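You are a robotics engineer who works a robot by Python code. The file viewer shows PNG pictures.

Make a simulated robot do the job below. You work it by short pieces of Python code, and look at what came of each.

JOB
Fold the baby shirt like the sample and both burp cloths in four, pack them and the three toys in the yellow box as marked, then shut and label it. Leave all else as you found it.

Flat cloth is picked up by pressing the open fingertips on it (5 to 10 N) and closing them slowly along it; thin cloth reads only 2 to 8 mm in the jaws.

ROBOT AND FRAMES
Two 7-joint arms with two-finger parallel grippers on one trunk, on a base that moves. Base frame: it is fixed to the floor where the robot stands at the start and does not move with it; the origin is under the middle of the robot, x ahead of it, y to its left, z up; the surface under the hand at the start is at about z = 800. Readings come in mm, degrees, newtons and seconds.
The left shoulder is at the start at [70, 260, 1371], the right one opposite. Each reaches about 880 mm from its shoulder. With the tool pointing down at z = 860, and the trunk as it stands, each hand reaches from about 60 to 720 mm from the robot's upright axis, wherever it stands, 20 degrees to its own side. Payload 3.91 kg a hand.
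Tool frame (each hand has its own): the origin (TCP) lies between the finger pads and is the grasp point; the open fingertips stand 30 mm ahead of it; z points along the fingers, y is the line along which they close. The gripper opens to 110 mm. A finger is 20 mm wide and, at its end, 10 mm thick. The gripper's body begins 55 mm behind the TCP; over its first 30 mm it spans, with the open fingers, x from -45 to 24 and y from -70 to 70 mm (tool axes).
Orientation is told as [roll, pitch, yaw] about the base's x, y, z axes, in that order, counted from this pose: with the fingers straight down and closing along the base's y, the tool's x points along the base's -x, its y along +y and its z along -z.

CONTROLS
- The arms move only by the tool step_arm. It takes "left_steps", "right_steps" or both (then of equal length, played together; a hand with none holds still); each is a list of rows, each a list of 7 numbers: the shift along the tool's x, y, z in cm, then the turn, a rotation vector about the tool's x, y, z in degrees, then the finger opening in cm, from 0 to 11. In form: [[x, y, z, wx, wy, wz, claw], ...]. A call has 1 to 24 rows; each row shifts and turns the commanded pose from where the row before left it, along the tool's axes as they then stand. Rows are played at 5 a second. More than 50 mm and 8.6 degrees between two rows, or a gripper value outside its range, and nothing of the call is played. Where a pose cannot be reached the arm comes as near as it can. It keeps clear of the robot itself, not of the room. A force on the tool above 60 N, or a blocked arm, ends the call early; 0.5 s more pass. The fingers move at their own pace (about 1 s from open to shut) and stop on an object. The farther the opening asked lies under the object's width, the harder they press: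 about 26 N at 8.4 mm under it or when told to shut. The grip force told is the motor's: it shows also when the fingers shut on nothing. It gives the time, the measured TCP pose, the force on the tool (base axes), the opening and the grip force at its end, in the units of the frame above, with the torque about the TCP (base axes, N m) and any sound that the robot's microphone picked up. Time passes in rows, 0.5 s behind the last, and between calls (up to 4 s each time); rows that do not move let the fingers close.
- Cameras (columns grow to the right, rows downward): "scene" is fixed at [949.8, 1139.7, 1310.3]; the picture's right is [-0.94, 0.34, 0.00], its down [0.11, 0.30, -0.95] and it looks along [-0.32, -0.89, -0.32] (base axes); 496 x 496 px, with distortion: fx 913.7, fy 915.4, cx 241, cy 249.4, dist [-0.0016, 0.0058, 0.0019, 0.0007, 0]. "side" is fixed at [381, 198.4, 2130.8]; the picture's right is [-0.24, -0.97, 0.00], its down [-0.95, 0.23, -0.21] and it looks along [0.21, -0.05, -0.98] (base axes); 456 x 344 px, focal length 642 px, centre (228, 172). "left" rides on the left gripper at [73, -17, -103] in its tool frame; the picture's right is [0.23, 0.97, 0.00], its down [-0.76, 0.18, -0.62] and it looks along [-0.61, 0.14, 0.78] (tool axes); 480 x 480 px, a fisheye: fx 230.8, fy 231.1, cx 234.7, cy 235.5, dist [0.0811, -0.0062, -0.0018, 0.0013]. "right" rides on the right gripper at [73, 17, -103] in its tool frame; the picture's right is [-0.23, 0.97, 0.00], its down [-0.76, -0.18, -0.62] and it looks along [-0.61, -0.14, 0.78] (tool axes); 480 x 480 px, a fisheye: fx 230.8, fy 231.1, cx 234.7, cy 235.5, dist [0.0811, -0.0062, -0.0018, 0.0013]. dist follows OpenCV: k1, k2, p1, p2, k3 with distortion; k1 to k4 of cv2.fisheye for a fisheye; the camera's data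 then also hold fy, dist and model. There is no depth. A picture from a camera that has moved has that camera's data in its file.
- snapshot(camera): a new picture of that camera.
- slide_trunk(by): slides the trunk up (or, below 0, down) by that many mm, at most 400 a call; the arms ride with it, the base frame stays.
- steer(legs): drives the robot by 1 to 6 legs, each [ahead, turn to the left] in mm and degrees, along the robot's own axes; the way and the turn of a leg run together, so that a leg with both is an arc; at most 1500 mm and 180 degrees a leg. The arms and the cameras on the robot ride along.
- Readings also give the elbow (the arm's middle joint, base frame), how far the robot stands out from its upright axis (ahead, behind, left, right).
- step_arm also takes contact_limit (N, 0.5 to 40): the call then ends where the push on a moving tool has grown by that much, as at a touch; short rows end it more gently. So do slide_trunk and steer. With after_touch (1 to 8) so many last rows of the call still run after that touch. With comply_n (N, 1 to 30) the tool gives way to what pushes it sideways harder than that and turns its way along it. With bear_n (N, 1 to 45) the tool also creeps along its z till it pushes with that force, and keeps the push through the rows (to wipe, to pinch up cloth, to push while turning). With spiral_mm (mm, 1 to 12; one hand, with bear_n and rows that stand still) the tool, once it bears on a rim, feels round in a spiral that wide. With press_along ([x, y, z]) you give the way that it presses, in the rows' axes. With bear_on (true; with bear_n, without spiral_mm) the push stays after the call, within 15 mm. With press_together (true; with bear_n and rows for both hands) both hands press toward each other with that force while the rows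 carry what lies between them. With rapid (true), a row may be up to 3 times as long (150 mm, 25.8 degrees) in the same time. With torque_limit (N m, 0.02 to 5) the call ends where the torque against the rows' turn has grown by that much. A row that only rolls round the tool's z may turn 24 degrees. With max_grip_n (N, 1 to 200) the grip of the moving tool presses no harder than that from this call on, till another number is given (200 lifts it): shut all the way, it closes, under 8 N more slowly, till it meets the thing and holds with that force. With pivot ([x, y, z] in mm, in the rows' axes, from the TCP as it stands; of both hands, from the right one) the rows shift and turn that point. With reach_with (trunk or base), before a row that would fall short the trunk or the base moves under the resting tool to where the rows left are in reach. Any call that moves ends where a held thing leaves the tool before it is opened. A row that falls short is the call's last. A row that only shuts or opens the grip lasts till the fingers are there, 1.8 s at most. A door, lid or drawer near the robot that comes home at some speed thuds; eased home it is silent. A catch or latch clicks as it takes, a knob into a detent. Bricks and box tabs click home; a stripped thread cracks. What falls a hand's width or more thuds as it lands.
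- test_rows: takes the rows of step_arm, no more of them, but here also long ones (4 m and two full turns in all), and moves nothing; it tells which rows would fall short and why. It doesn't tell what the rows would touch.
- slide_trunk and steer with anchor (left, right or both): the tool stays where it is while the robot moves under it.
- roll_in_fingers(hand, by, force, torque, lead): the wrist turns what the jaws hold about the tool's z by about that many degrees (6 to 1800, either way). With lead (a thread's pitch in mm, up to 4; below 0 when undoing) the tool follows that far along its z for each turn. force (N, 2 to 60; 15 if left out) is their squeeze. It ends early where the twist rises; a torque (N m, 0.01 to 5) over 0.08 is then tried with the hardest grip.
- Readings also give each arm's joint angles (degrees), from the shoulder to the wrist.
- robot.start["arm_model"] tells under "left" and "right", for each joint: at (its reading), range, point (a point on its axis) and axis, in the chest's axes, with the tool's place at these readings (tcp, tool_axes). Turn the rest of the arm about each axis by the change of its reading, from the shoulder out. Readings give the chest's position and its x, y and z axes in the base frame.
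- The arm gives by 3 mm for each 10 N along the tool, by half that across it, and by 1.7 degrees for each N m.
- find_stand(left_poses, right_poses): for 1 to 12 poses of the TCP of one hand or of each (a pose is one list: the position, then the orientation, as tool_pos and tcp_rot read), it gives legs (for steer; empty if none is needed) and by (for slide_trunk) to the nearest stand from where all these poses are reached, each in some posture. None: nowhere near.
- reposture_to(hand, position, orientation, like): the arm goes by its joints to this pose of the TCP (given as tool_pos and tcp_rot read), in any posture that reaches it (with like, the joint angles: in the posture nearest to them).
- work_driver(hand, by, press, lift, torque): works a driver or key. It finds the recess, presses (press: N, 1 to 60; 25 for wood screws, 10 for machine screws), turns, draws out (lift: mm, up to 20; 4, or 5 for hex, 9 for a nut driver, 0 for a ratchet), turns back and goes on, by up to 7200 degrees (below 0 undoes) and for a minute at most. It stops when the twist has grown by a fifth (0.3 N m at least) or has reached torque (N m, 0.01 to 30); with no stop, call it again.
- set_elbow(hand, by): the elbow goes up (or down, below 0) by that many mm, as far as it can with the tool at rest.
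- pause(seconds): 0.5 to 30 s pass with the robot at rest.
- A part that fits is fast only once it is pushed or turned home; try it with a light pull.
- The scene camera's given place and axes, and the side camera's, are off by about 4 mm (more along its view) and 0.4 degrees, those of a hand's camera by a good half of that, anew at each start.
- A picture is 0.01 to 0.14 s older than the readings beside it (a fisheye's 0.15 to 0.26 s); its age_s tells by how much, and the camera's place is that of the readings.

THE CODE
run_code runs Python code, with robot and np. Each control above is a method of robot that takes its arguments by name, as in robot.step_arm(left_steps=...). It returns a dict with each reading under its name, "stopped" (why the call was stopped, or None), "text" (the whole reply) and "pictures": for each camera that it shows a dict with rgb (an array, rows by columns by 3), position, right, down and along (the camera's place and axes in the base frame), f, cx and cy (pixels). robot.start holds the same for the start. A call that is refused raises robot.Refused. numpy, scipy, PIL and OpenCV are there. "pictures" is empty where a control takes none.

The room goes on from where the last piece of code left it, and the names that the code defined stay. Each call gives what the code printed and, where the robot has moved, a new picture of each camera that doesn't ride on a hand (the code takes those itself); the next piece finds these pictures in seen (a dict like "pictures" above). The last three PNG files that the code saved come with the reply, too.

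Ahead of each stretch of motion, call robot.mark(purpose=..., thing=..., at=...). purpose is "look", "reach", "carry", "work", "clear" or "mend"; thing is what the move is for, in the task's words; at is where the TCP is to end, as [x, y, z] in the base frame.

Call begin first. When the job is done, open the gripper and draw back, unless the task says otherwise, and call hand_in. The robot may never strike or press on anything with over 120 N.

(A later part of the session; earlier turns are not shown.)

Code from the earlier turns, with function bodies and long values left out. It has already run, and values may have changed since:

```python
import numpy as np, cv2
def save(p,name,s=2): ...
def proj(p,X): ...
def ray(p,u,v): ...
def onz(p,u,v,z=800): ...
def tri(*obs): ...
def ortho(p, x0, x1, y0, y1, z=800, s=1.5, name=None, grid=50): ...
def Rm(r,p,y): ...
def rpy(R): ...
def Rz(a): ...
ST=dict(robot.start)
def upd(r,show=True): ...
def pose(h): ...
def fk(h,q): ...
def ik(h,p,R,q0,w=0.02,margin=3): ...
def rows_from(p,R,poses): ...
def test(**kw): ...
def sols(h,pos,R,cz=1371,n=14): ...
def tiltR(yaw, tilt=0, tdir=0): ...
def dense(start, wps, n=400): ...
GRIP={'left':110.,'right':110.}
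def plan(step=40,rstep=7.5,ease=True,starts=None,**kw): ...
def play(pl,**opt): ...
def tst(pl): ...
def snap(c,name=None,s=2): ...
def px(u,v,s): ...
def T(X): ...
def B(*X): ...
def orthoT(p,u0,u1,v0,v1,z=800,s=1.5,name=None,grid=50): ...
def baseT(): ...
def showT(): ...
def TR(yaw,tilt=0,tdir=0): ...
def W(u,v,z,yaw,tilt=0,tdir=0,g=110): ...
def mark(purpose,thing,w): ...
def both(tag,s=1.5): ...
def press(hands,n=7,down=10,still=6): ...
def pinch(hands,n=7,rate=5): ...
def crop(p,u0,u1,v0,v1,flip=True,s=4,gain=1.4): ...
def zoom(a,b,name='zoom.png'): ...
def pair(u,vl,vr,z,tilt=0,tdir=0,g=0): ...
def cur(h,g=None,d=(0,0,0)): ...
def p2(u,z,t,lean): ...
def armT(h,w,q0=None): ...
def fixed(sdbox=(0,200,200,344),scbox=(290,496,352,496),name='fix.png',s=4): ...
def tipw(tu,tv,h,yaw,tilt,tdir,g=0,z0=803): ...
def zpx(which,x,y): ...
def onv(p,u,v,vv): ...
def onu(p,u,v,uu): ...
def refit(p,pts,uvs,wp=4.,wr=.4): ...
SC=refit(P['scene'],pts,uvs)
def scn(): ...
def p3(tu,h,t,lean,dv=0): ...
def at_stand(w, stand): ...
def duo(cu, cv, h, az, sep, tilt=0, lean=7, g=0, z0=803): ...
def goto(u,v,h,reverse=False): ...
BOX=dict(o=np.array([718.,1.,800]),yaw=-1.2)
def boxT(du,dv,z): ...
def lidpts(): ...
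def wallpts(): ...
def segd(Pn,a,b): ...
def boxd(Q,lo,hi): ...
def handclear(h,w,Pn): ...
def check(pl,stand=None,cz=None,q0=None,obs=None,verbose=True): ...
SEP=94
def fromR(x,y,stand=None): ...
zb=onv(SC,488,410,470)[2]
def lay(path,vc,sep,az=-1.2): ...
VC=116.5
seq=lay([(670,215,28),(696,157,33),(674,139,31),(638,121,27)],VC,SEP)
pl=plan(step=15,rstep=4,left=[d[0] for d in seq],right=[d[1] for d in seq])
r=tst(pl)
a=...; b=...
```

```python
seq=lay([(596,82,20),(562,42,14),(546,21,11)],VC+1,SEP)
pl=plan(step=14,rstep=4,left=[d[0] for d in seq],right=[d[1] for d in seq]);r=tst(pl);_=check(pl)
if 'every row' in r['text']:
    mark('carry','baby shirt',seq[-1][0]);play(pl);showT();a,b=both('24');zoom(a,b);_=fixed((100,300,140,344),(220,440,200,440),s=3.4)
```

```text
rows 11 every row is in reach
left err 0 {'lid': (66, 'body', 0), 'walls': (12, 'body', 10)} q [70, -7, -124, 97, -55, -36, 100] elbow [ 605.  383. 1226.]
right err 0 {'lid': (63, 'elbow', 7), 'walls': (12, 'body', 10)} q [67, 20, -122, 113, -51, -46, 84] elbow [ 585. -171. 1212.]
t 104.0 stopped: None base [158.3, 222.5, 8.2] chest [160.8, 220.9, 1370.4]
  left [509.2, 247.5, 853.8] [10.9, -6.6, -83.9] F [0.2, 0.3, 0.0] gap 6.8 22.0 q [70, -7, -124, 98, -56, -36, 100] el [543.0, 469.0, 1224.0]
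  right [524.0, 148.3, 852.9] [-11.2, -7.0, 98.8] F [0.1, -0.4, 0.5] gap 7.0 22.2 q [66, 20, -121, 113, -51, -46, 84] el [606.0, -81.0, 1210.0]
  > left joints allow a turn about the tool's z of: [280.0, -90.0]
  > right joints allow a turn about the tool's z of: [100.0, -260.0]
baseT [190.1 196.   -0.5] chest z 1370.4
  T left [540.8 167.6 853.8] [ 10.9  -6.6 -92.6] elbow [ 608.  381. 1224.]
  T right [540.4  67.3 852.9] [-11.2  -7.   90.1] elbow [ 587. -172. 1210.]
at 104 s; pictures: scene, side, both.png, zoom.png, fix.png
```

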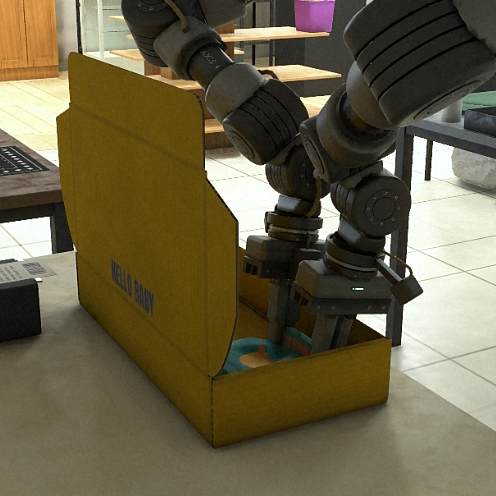

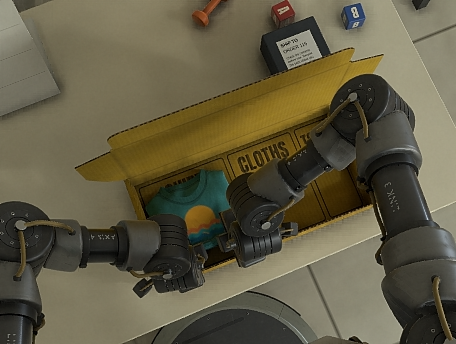

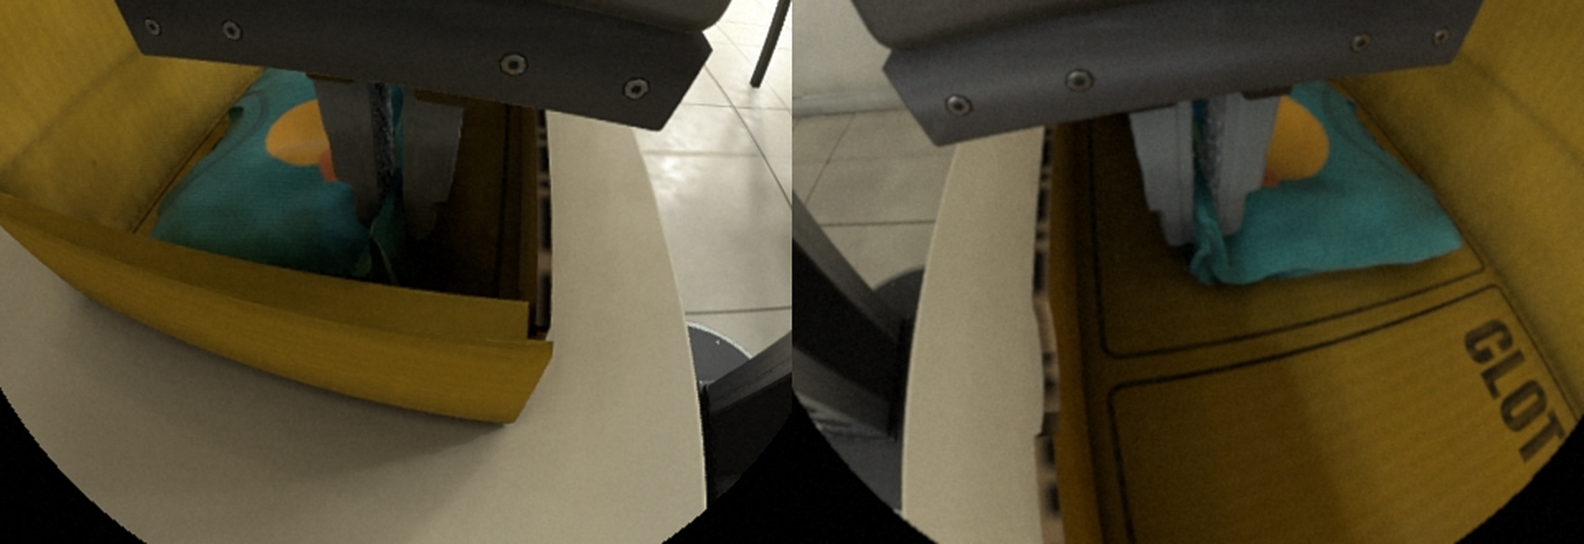

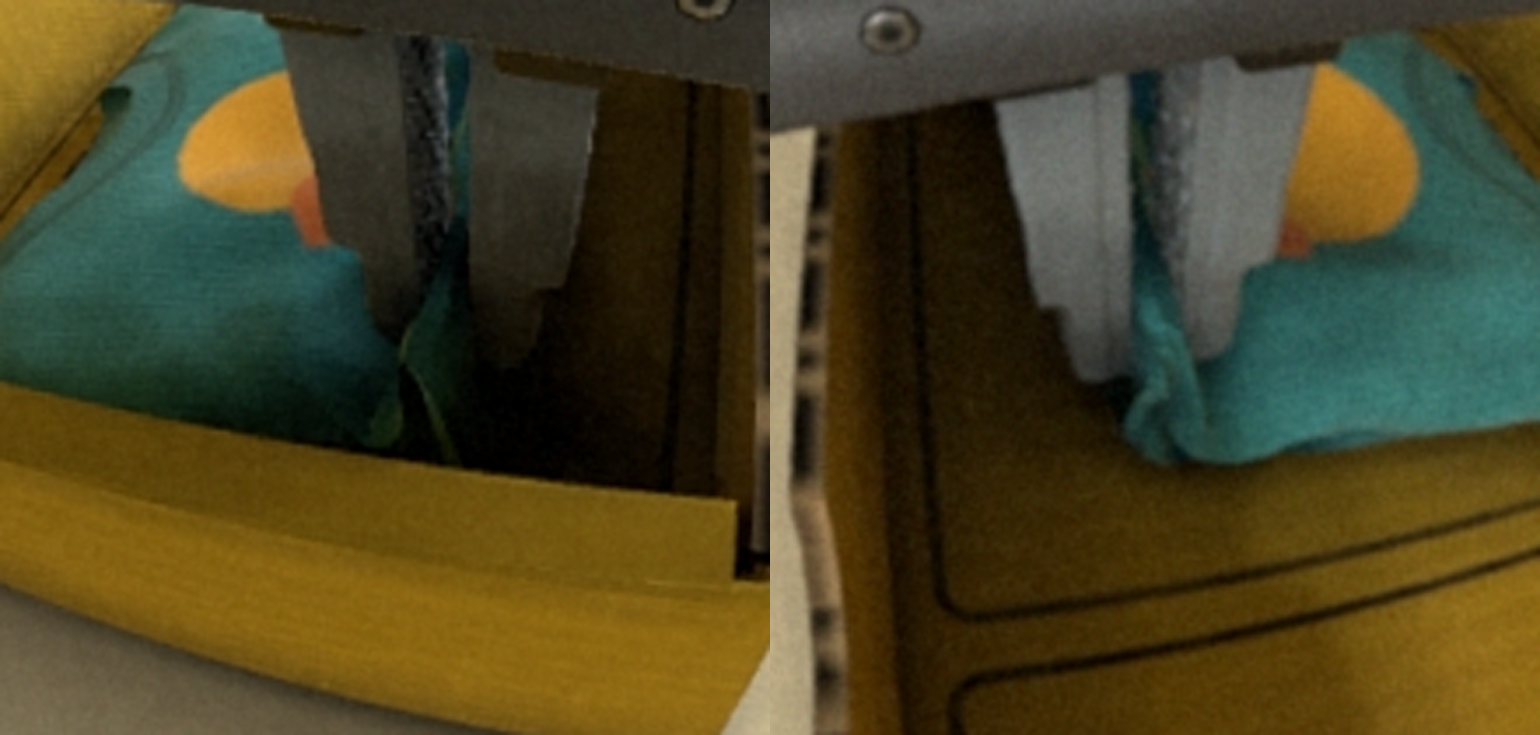

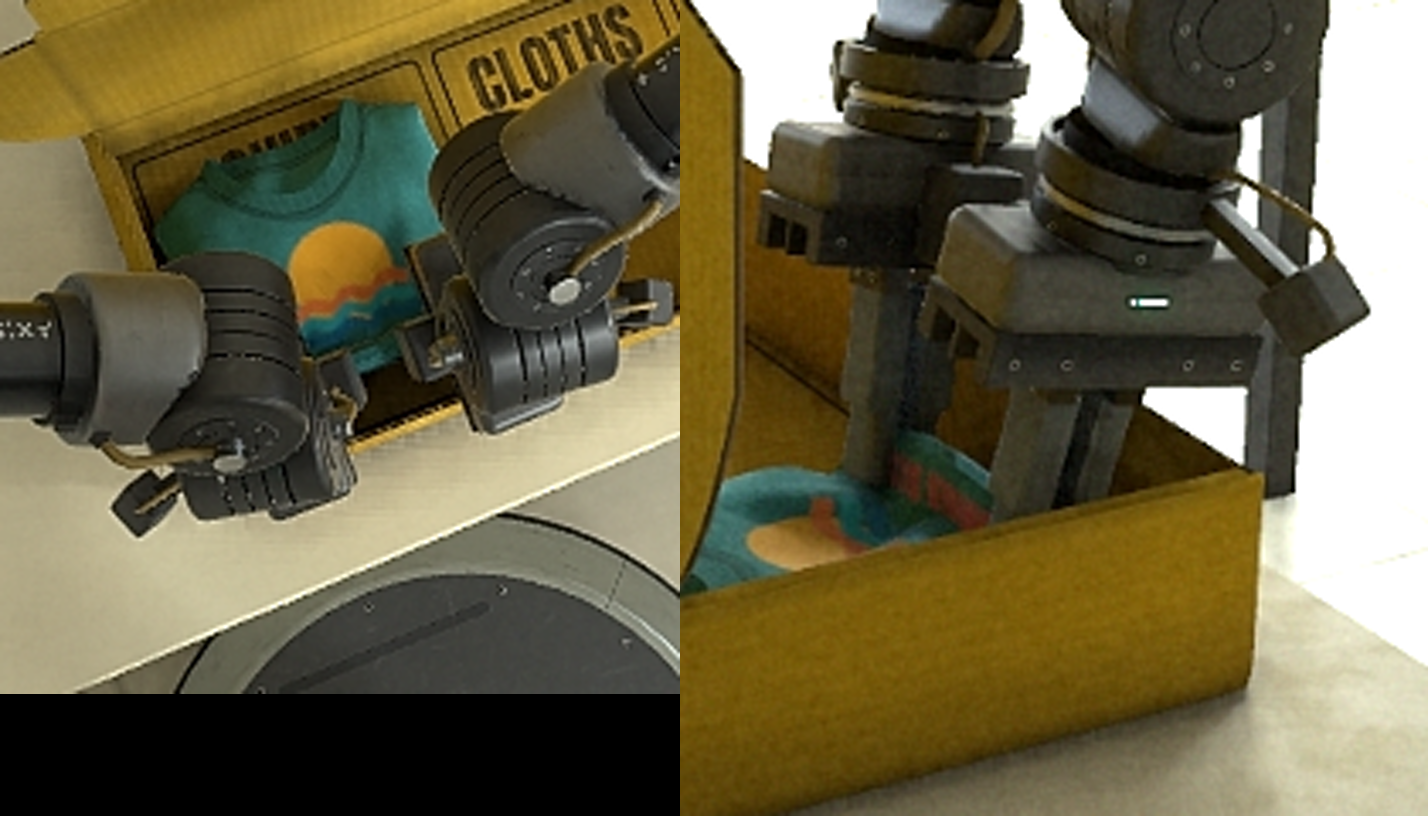

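```python
def release(g=26,up=8,du=0):
    return {h:[cur(h,g*.6,(du*.3,0,up*.3)),cur(h,g,(du,0,up)),cur(h,g,(du,0,up))] for h in GRIP}
rel=release(26,8)
seq=[duo(541,118,75,-1,SEP+6,10,7,30),duo(565,150,150,0,150,4,3,40),duo(590,180,175,0,190,0,0,40)]
pl=plan(step=28,starts={h:rel[h][-1] for h in rel},left=[d[0] for d in seq],right=[d[1] for d in seq])
for h in pl: pl[h]=rel[h]+pl[h]
r=tst(pl);_=check(pl)
if 'every row' in r['text']:
    mark('clear','baby shirt',seq[-1][0]);play(pl);showT();a,b=both('25')
    _=orthoT(b,460,760,-60,280,818,2.5,'o2.png',25)
```

```text
rows 12 every row is in reach
left err 0 {'lid': (68, 'body', 11), 'walls': (10, 'fing', 3)} q [91, 9, -113, 116, -69, -9, 105] elbow [ 641.  485. 1363.]
right err 0 {'lid': (63, 'elbow', 3), 'walls': (11, 'fing', 3)} q [90, 13, -113, 118, -70, -10, 102] elbow [ 632. -129. 1359.]
t 106.9 stopped: None base [158.3, 222.5, 8.2] chest [160.8, 221.7, 1370.2]
  left [542.2, 362.1, 1008.4] [-0.2, -0.2, -81.6] F [0.6, 0.5, -0.2] gap 39.8 0.1 q [91, 10, -113, 116, -68, -9, 105] el [562.0, 578.0, 1364.0]
  right [569.6, 173.6, 1008.1] [-0.1, 0.1, 98.5] F [-0.2, -0.5, 0.3] gap 39.6 0.1 q [90, 13, -112, 118, -70, -10, 103] el [646.0, -30.0, 1358.0]
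  > left joints allow a turn about the tool's z of: [280.0, -70.0]
  > right joints allow a turn about the tool's z of: [70.0, -280.0]
baseT [190.1 196.   -0.5] chest z 1370.2
  T left [ 590.7  275.9 1008.4] [ -0.2  -0.2 -90.3] elbow [ 643.  486. 1364.]
  T right [ 589.3   85.4 1008.1] [-0.1  0.1 89.8] elbow [ 634. -127. 1358.]
at 107 s; pictures: scene, side, both.png, o2.png
```

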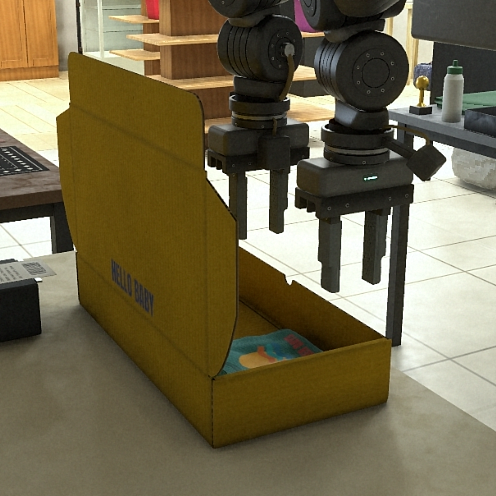

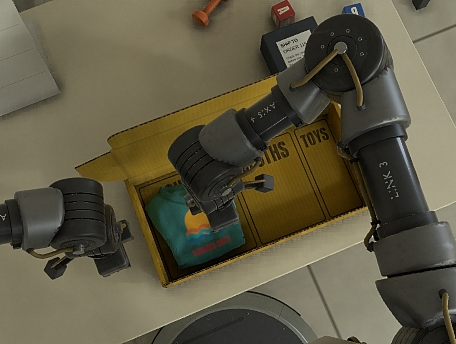

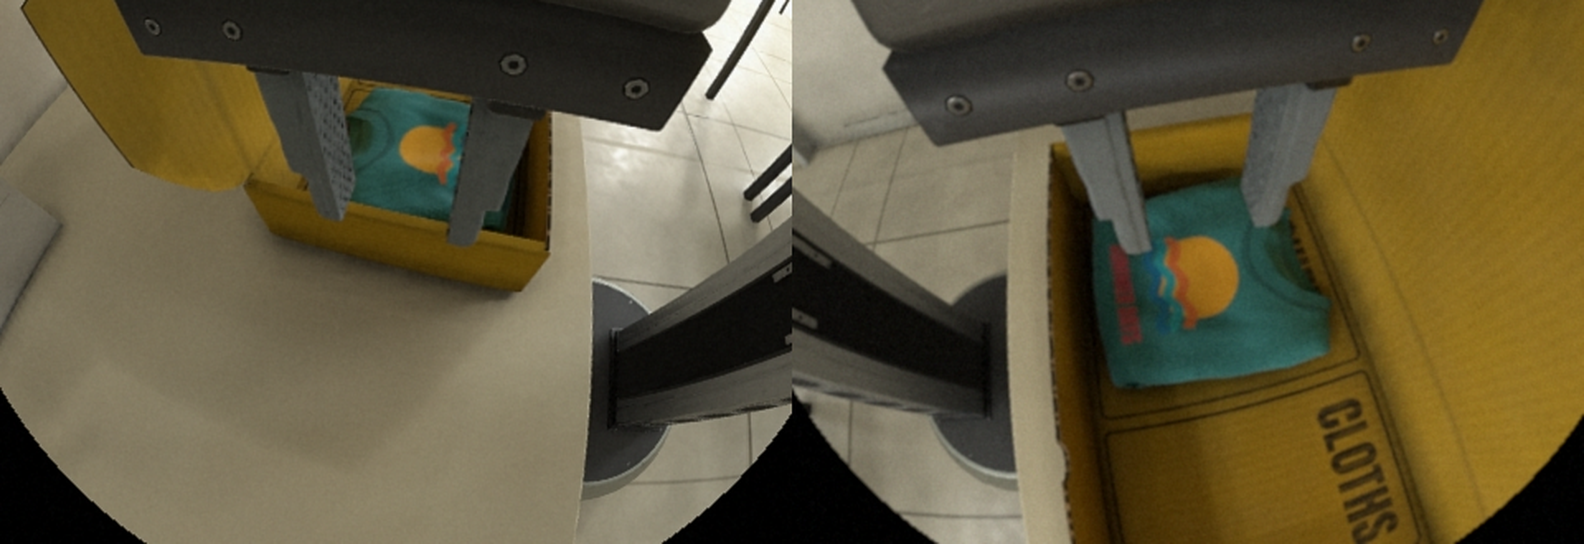

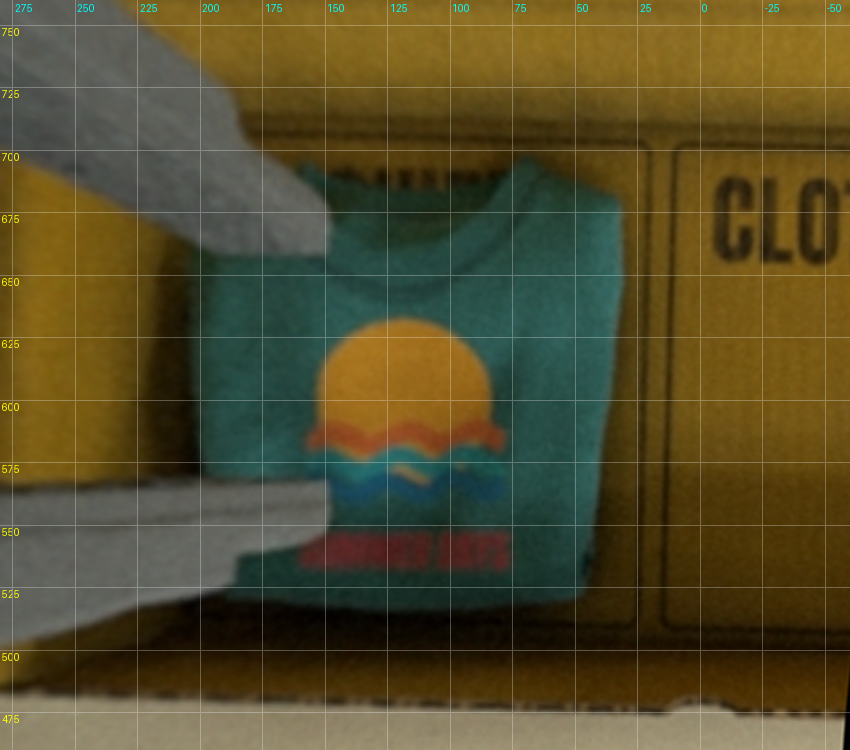

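```python
def tseq(seq): return test(left=[at_stand(d[0],s) for d,s in seq],right=[at_stand(d[1],s) for d,s in seq])
S1=(220,620,25);S1b=(220,620,-10);S2=(322,661,22)
tseq([(duo(580,856,2,0,204,0,0),S1),(duo(590,840,135,0,204,0,0),S1),(duo(690,500,135,0,204,10,0),S1b),(duo(560,500,12,0,204,25,0),S1b)])
tseq([(duo(856,860,2,0,204,0,0),S2),(duo(800,860,135,-10,204,10,0),S2),(duo(745,845,125,-20,204,10,0),S2),(duo(625,890,12,-20,204,25,0),S2)])
for hh in(22,30,38):
    tseq([(duo(665,875,2,70,84,0,10),(322,661,hh)),(duo(665,875,135,70,84,0,10),(322,661,hh))])
legs=goto(*S1)
mark('reach','pink burp cloth',B(550,860,1008))
upd(robot.steer(legs=legs));showT();a,b=both('26')
_=orthoT(a,420,1020,680,1060,801,1.7,'o1.png',25)
sd=snap('side');_=orthoT(sd,460,760,-60,280,822,2.5,'o2.png',25)
```

```text
every row is in reach
right hand would fall short: row 4 (row 4: the arm would meet the robot's body; short by 54.0 mm and 5.0 degrees; another posture of the arm reaches the last pose; with reach_with the robot looks for a place from which the rows are in reach)
every row is in reach
every row is in reach
every row is in reach
[[0.0, 86.5], [425.1, 0.0], [0.0, -61.0]]
t 116.1 stopped: None base [134.2, 645.8, 32.5] chest [132.3, 649.1, 1370.2]
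  left [422.9, 933.0, 1007.6] [-0.2, -0.2, -57.4] F [0.0, 0.3, -0.2] gap 39.8 0.1 q [91, 10, -113, 116, -68, -9, 105] el [353.0, 1138.0, 1363.0]
  right [525.4, 772.0, 1008.6] [-0.1, 0.1, 122.6] F [-0.1, -0.2, -0.2] gap 39.6 0.1 q [90, 13, -112, 118, -70, -10, 103] el [679.0, 617.0, 1358.0]
baseT [230.3 618.1  23.8] chest z 1370.2
  T left [ 559.2  858.3 1007.6] [ -0.2  -0.2 -66.1] elbow [ 521. 1072. 1363.]
  T right [ 636.1  683.6 1008.6] [-1.000e-01  1.000e-01  1.139e+02] elbow [ 765.  507. 1358.]
at 116 s; pictures: scene, side, both.png, o1.png, o2.png
```

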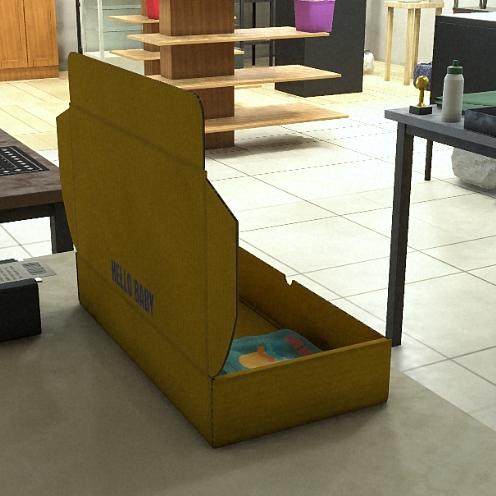

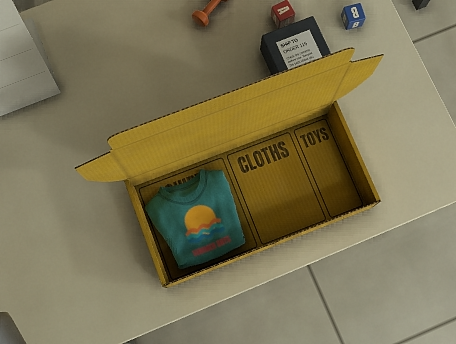

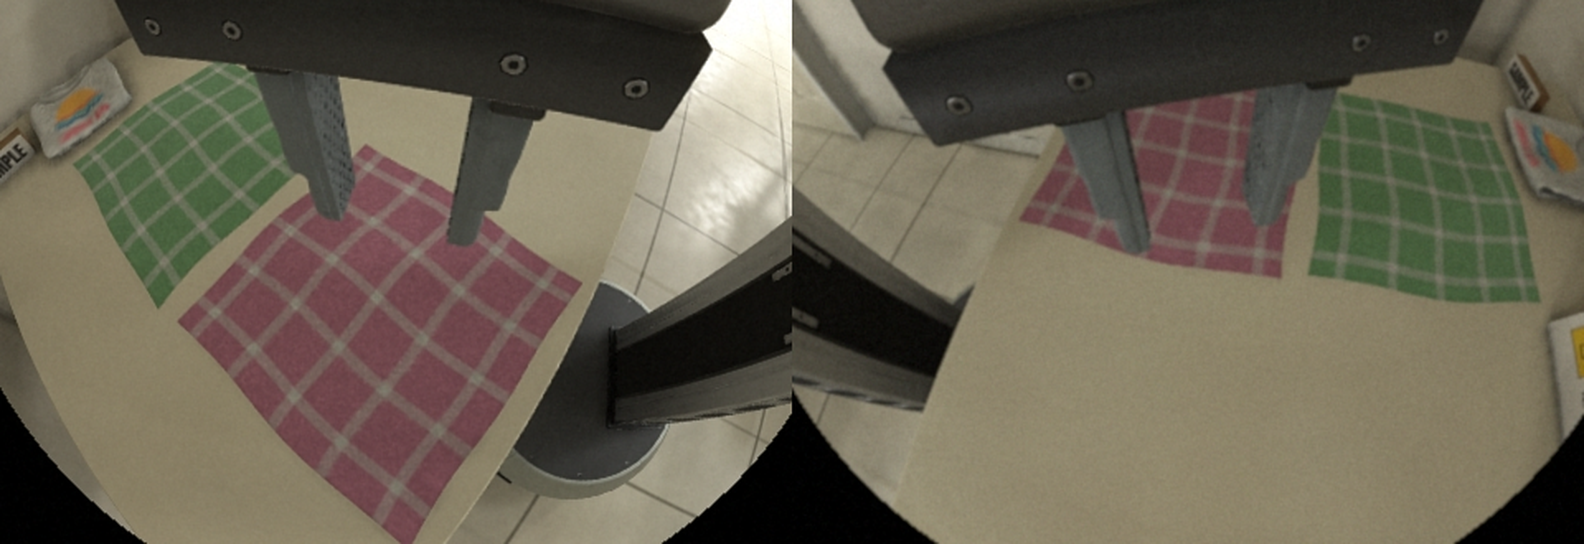

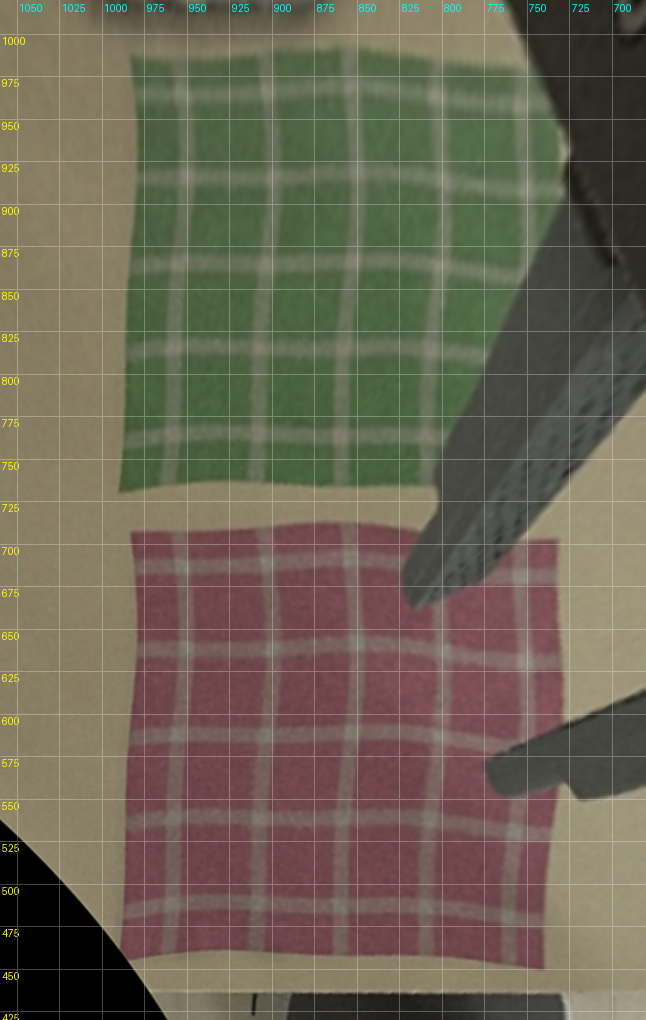

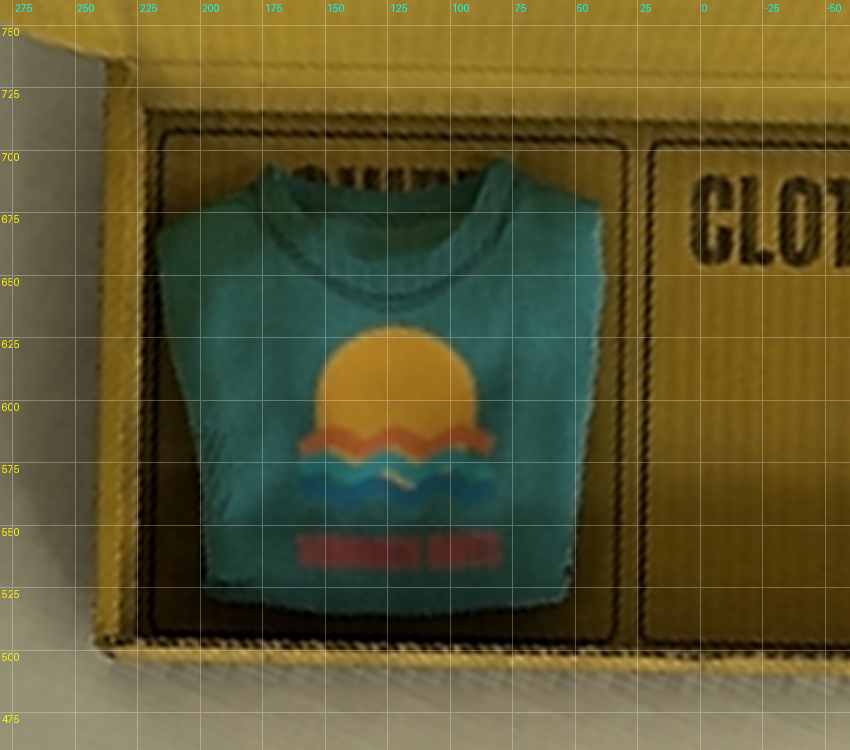

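```python
GRIP.update(left=40.,right=40.)
d1=duo(582,850,75,3,204,0,0,40);d2=duo(578.5,858.5,11,-1.4,205,0,0,40)
pl=plan(step=35,left=[d1[0],d2[0]],right=[d1[1],d2[1]]);r=tst(pl)
if 'every row' in r['text']:
    mark('reach','pink burp cloth',d2[0]);play(pl)
    mark('work','pink burp cloth',B(581,961,831))
    r=press(['left','right'],n=7,down=7,still=5)
    if min(ST['left_force'][2],ST['right_force'][2])>4: r=pinch(['left','right'],n=7,rate=6)
    showT();a,b=both('27');zoom(a,b)
```

```text
rows 7 every row is in reach
t 118.0 stopped: None base [134.2, 645.8, 32.5] chest [132.6, 648.2, 1369.9]
  left [429.1, 1037.6, 844.4] [0.0, -0.1, -82.8] F [0.1, 0.4, 0.1] gap 39.8 0.0 q [76, 17, -126, 89, -50, -13, 47] el [306.0, 1168.0, 1262.0]
  right [454.4, 834.2, 844.1] [-0.3, -0.1, 97.2] F [-0.1, -0.4, 0.1] gap 39.6 0.1 q [68, -2, -118, 90, -62, -22, 117] el [601.0, 686.0, 1218.0]
  > left joints allow a turn about the tool's z of: [230.0, -140.0]
  > right joints allow a turn about the tool's z of: [60.0, -300.0]
t 119.5 stopped: None base [134.2, 645.9, 32.5] chest [131.6, 647.7, 1369.9]
  left [429.6, 1037.6, 831.5] [0.1, 0.1, -82.7] F [-0.3, 1.7, 8.5] gap 39.8 0.1 q [74, 16, -126, 87, -49, -13, 46] el [306.0, 1163.0, 1252.0]
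  right [454.4, 834.7, 831.3] [-0.1, 0.0, 97.3] F [1.0, -0.5, 5.7] gap 39.4 0.2 q [67, -2, -119, 87, -61, -21, 115] el [596.0, 684.0, 1209.0]
  > left joints allow a turn about the tool's z of: [220.0, -140.0]
  > right joints allow a turn about the tool's z of: [70.0, -300.0]
t 123.5 stopped: None base [134.1, 645.8, 32.5] chest [131.4, 647.6, 1369.9]
  left [429.2, 1036.9, 831.5] [0.3, 0.2, -82.6] F [0.0, 0.3, 7.4] gap 2.0 26.1 q [74, 16, -126, 87, -49, -14, 46] el [305.0, 1163.0, 1251.0]
  right [454.3, 835.0, 831.2] [0.0, 0.1, 97.5] F [-1.3, -0.6, 7.8] gap 2.0 25.2 q [67, -2, -119, 87, -61, -21, 114] el [596.0, 685.0, 1209.0]
  > left joints allow a turn about the tool's z of: [220.0, -140.0]
  > right joints allow a turn about the tool's z of: [70.0, -300.0]
baseT [230.2 618.1  23.8] chest z 1369.9
  T left [581.1 960.  831.5] [  0.3   0.2 -91.3] elbow [ 477. 1103. 1251.]
  T right [575.4 756.7 831.2] [ 0.   0.1 88.8] elbow [ 693.  587. 1209.]
at 124 s; pictures: scene, side, both.png, zoom.png
```

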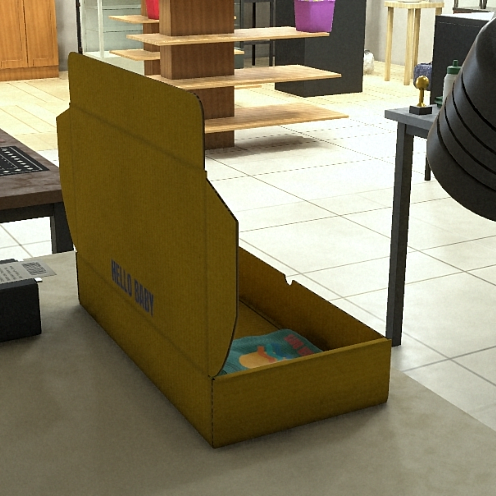

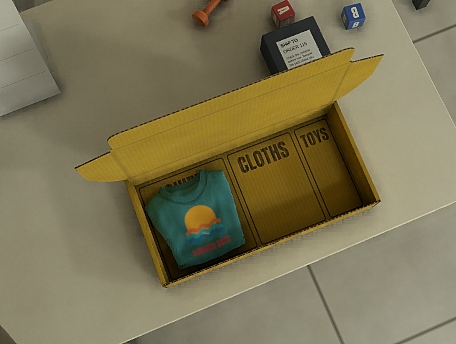

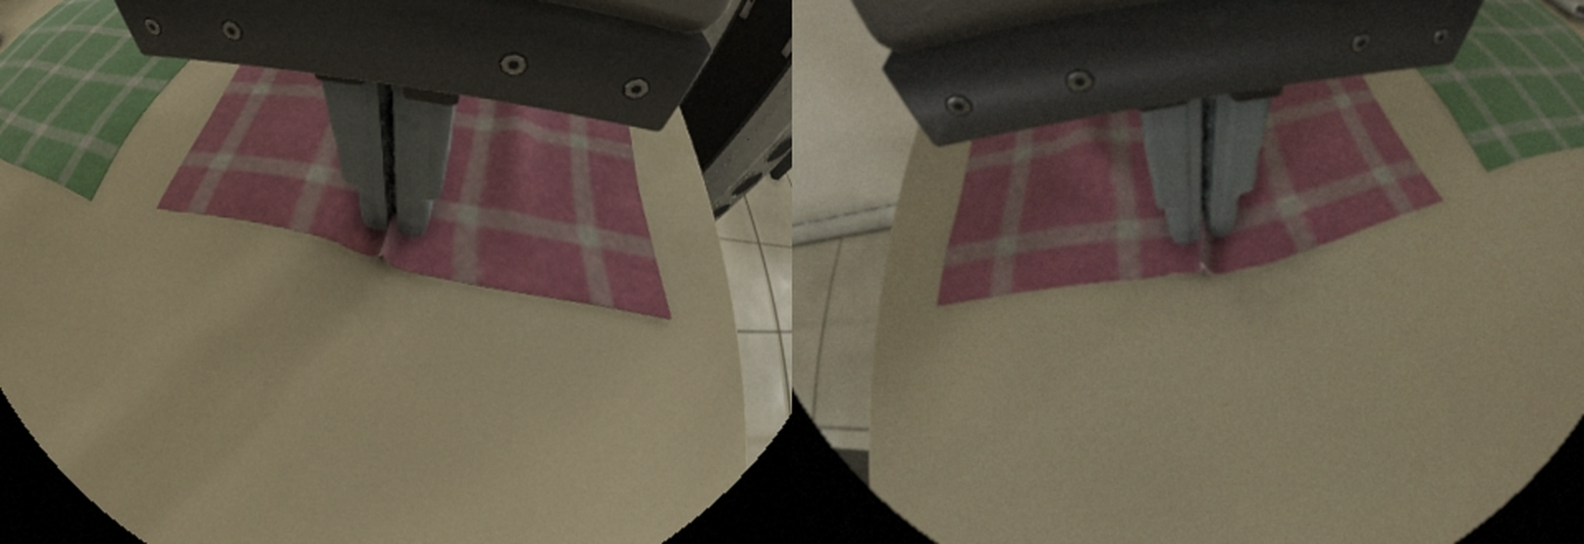

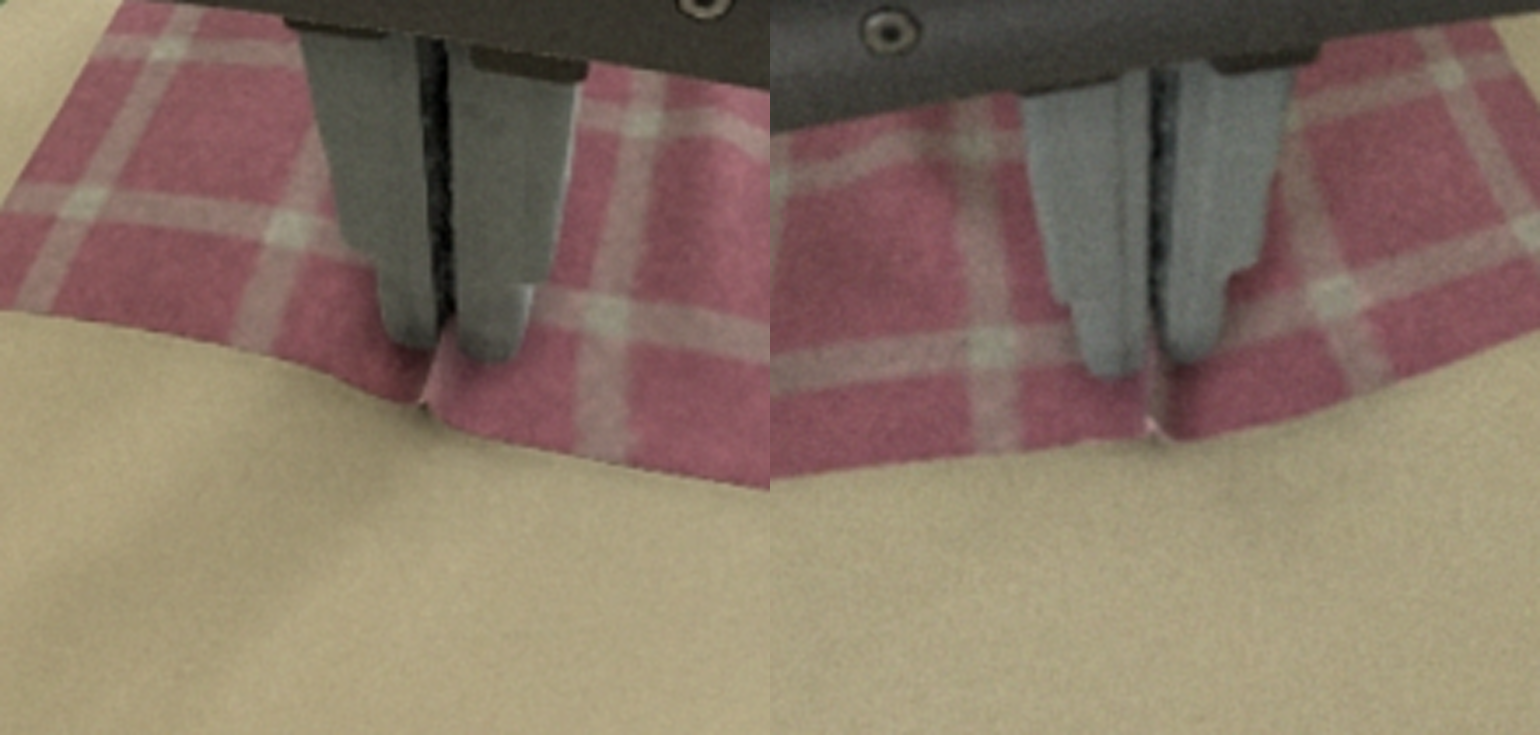

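```python
seq=[duo(580,856,75,-1.4,204,0,0),duo(615,815,140,3,204,4,0)]
pl=plan(step=22,left=[d[0] for d in seq],right=[d[1] for d in seq]);r=tst(pl)
if 'every row' in r['text']:
    mark('work','pink burp cloth',seq[-1][0]);play(pl);showT();a,b=both('28');zoom(a,b)
```

```text
rows 9 every row is in reach
t 126.4 stopped: None base [134.2, 645.8, 32.5] chest [132.6, 648.8, 1370.0]
  left [462.7, 998.9, 970.0] [3.6, -0.5, -78.5] F [0.3, -1.9, -0.2] gap 2.0 26.4 q [88, 16, -117, 104, -62, -11, 66] el [325.9, 1167.0, 1344.0]
  right [504.2, 796.6, 970.7] [-3.9, 0.0, 101.7] F [-0.7, 1.9, -0.1] gap 2.0 25.0 q [86, 6, -115, 113, -70, -17, 127] el [655.0, 659.0, 1328.0]
  > left joints allow a turn about the tool's z of: [250.0, -110.0]
  > right joints allow a turn about the tool's z of: [40.0, -300.0]
baseT [230.3 618.1  23.8] chest z 1370.0
  T left [608.5 917.4 970. ] [  3.6  -0.5 -87.2] elbow [ 499. 1104. 1344.]
  T right [618.9 711.2 970.7] [-3.9  0.  93. ] elbow [ 747.  552. 1328.]
at 127 s; pictures: scene, side, both.png, zoom.png
```

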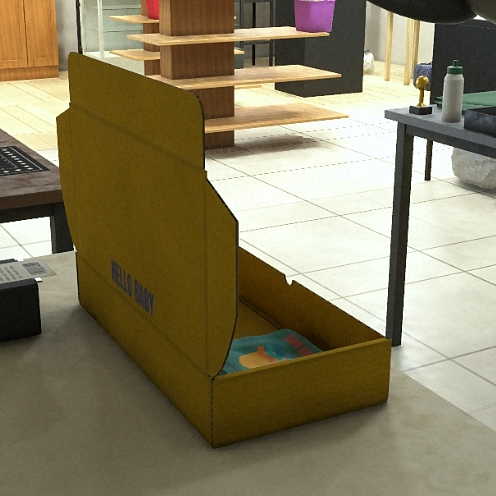

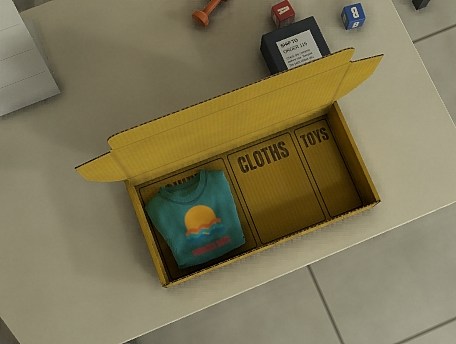

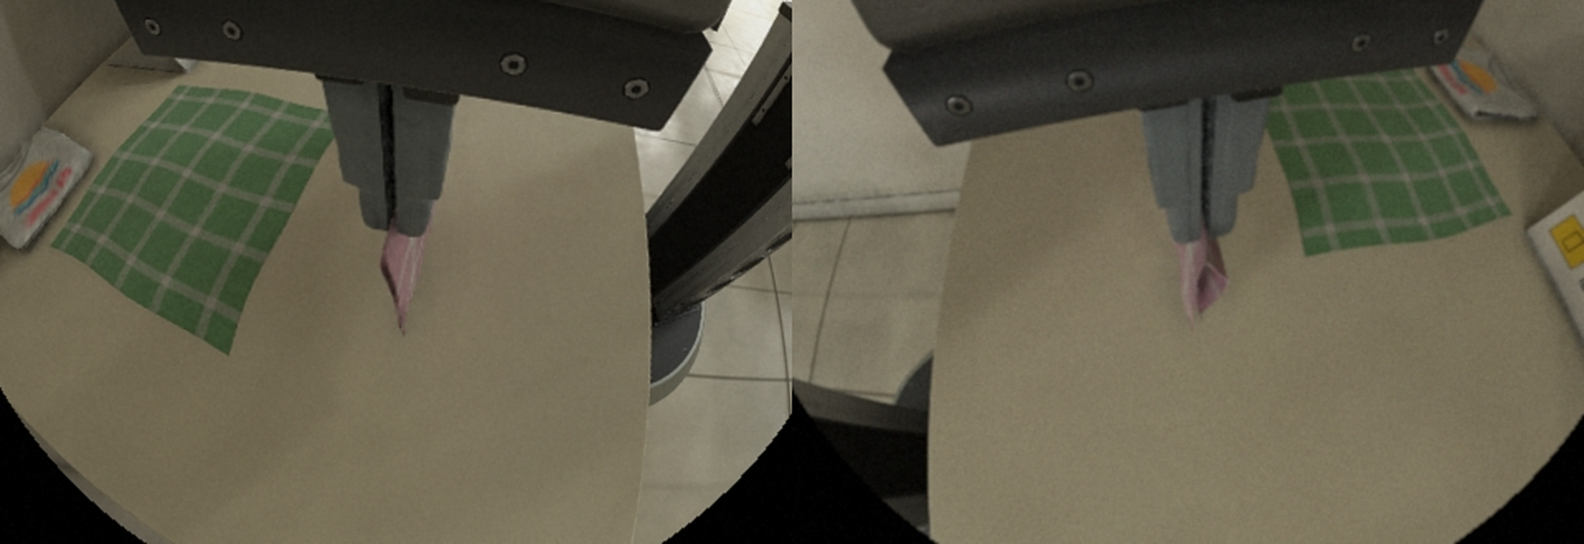

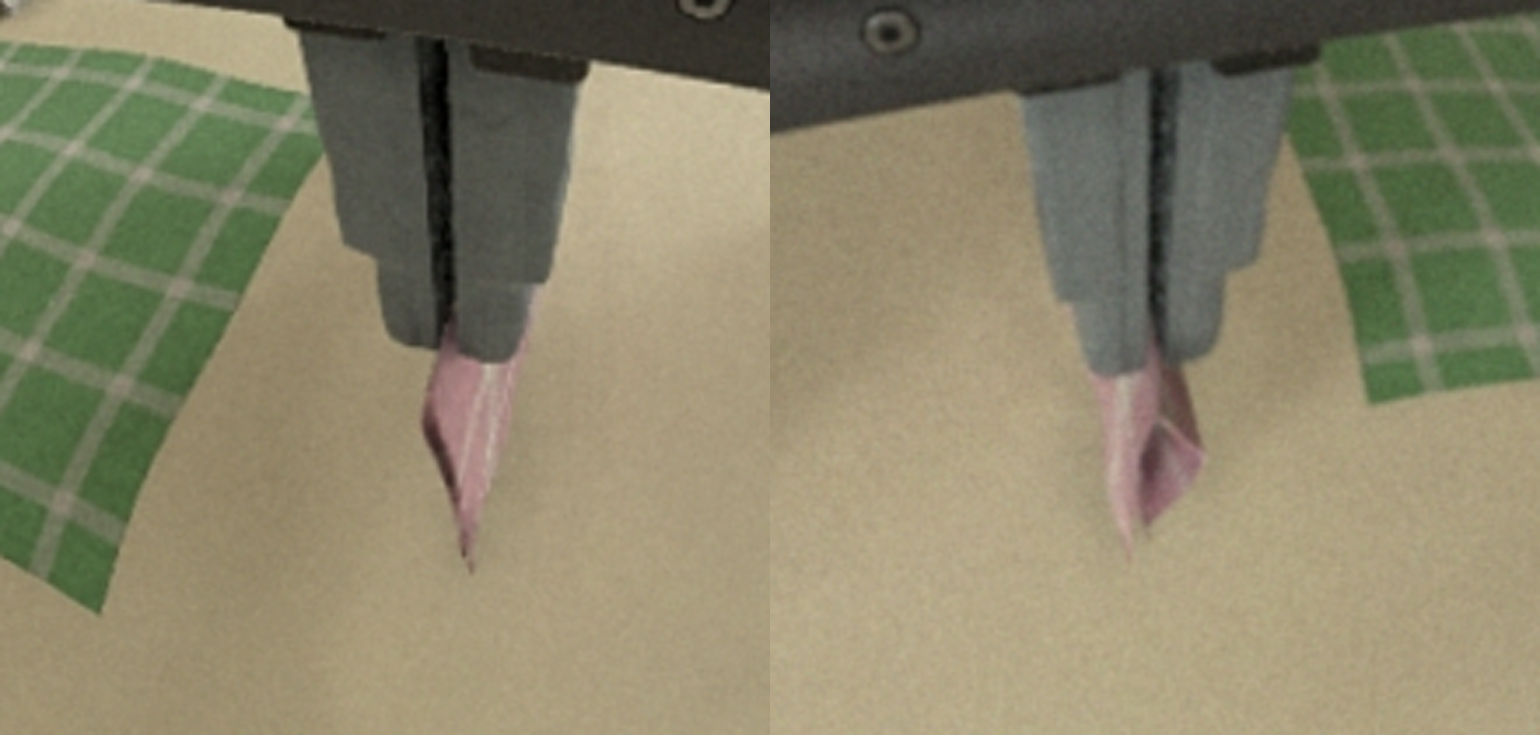

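```python
b0=baseT();S=(b0[0],b0[1],2)
path=[(700,122,12),(668,101,17),(604,45,26),(560,8,30)]
seq=lay(path,545,202,0)
r=tseq([(d,S) for d in seq])
if 'every row' in r['text']:
    mark('carry','pink burp cloth',seq[0][0]);upd(robot.steer(legs=[[0,-22]]),False);showT()
    seq=[duo(u,545,h,0,202,t,0) for u,h,t in path]
    pl=plan(step=20,rstep=4,left=[d[0] for d in seq],right=[d[1] for d in seq]);r=tst(pl);_=check(pl)
    if 'every row' in r['text']:
        mark('work','pink burp cloth',seq[-1][0]);play(pl);showT();a,b=both('29');zoom(a,b)
```

```text
every row is in reach
baseT [230.9 620.2   1.2] chest z 1370.0
  T left [693.  749.2 970.4] [   3.7   -0.2 -109.6] elbow [ 663.  964. 1344.]
  T right [623.9 554.6 970.1] [-4.  -0.2 70.6] elbow [ 681.  359. 1327.]
rows 18 every row is in reach
left err 0 {'lid': (312, 'wrist', 7), 'walls': (347, 'wrist', 17)} q [62, -20, -139, 100, -82, -56, 139] elbow [ 598.  742. 1188.]
right err 3 {'lid': (53, 'elbow', 13), 'walls': (121, 'cam', 17)} q [63, 2, -145, 116, -82, -73, 141] elbow [ 630.  374. 1173.]
t 133.9 stopped: None base [134.4, 648.0, 9.9] chest [132.5, 648.9, 1369.8]
  left [440.3, 722.4, 836.9] [29.9, -0.1, -81.5] F [-0.1, 0.1, 0.3] gap 2.0 26.1 q [64, -21, -141, 101, -79, -54, 140] el [480.1, 816.0, 1197.1]
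  right [471.3, 522.2, 837.7] [-29.7, -0.2, 98.8] F [-0.8, 0.0, 0.5] gap 2.0 25.1 q [63, 0, -146, 116, -84, -72, 146] el [563.0, 476.0, 1174.0]
  > left joints allow a turn about the tool's z of: [10.0, -30.0]
  > right joints allow a turn about the tool's z of: [30.0, 0.0]
baseT [230.9 620.2   1.2] chest z 1369.8
  T left [544.5 647.5 836.9] [ 29.9  -0.1 -90.2] elbow [ 598.  734. 1197.]
  T right [544.9 444.9 837.7] [-29.7  -0.2  90.1] elbow [ 629.  385. 1174.]
at 134 s; pictures: scene, side, both.png, zoom.png
```

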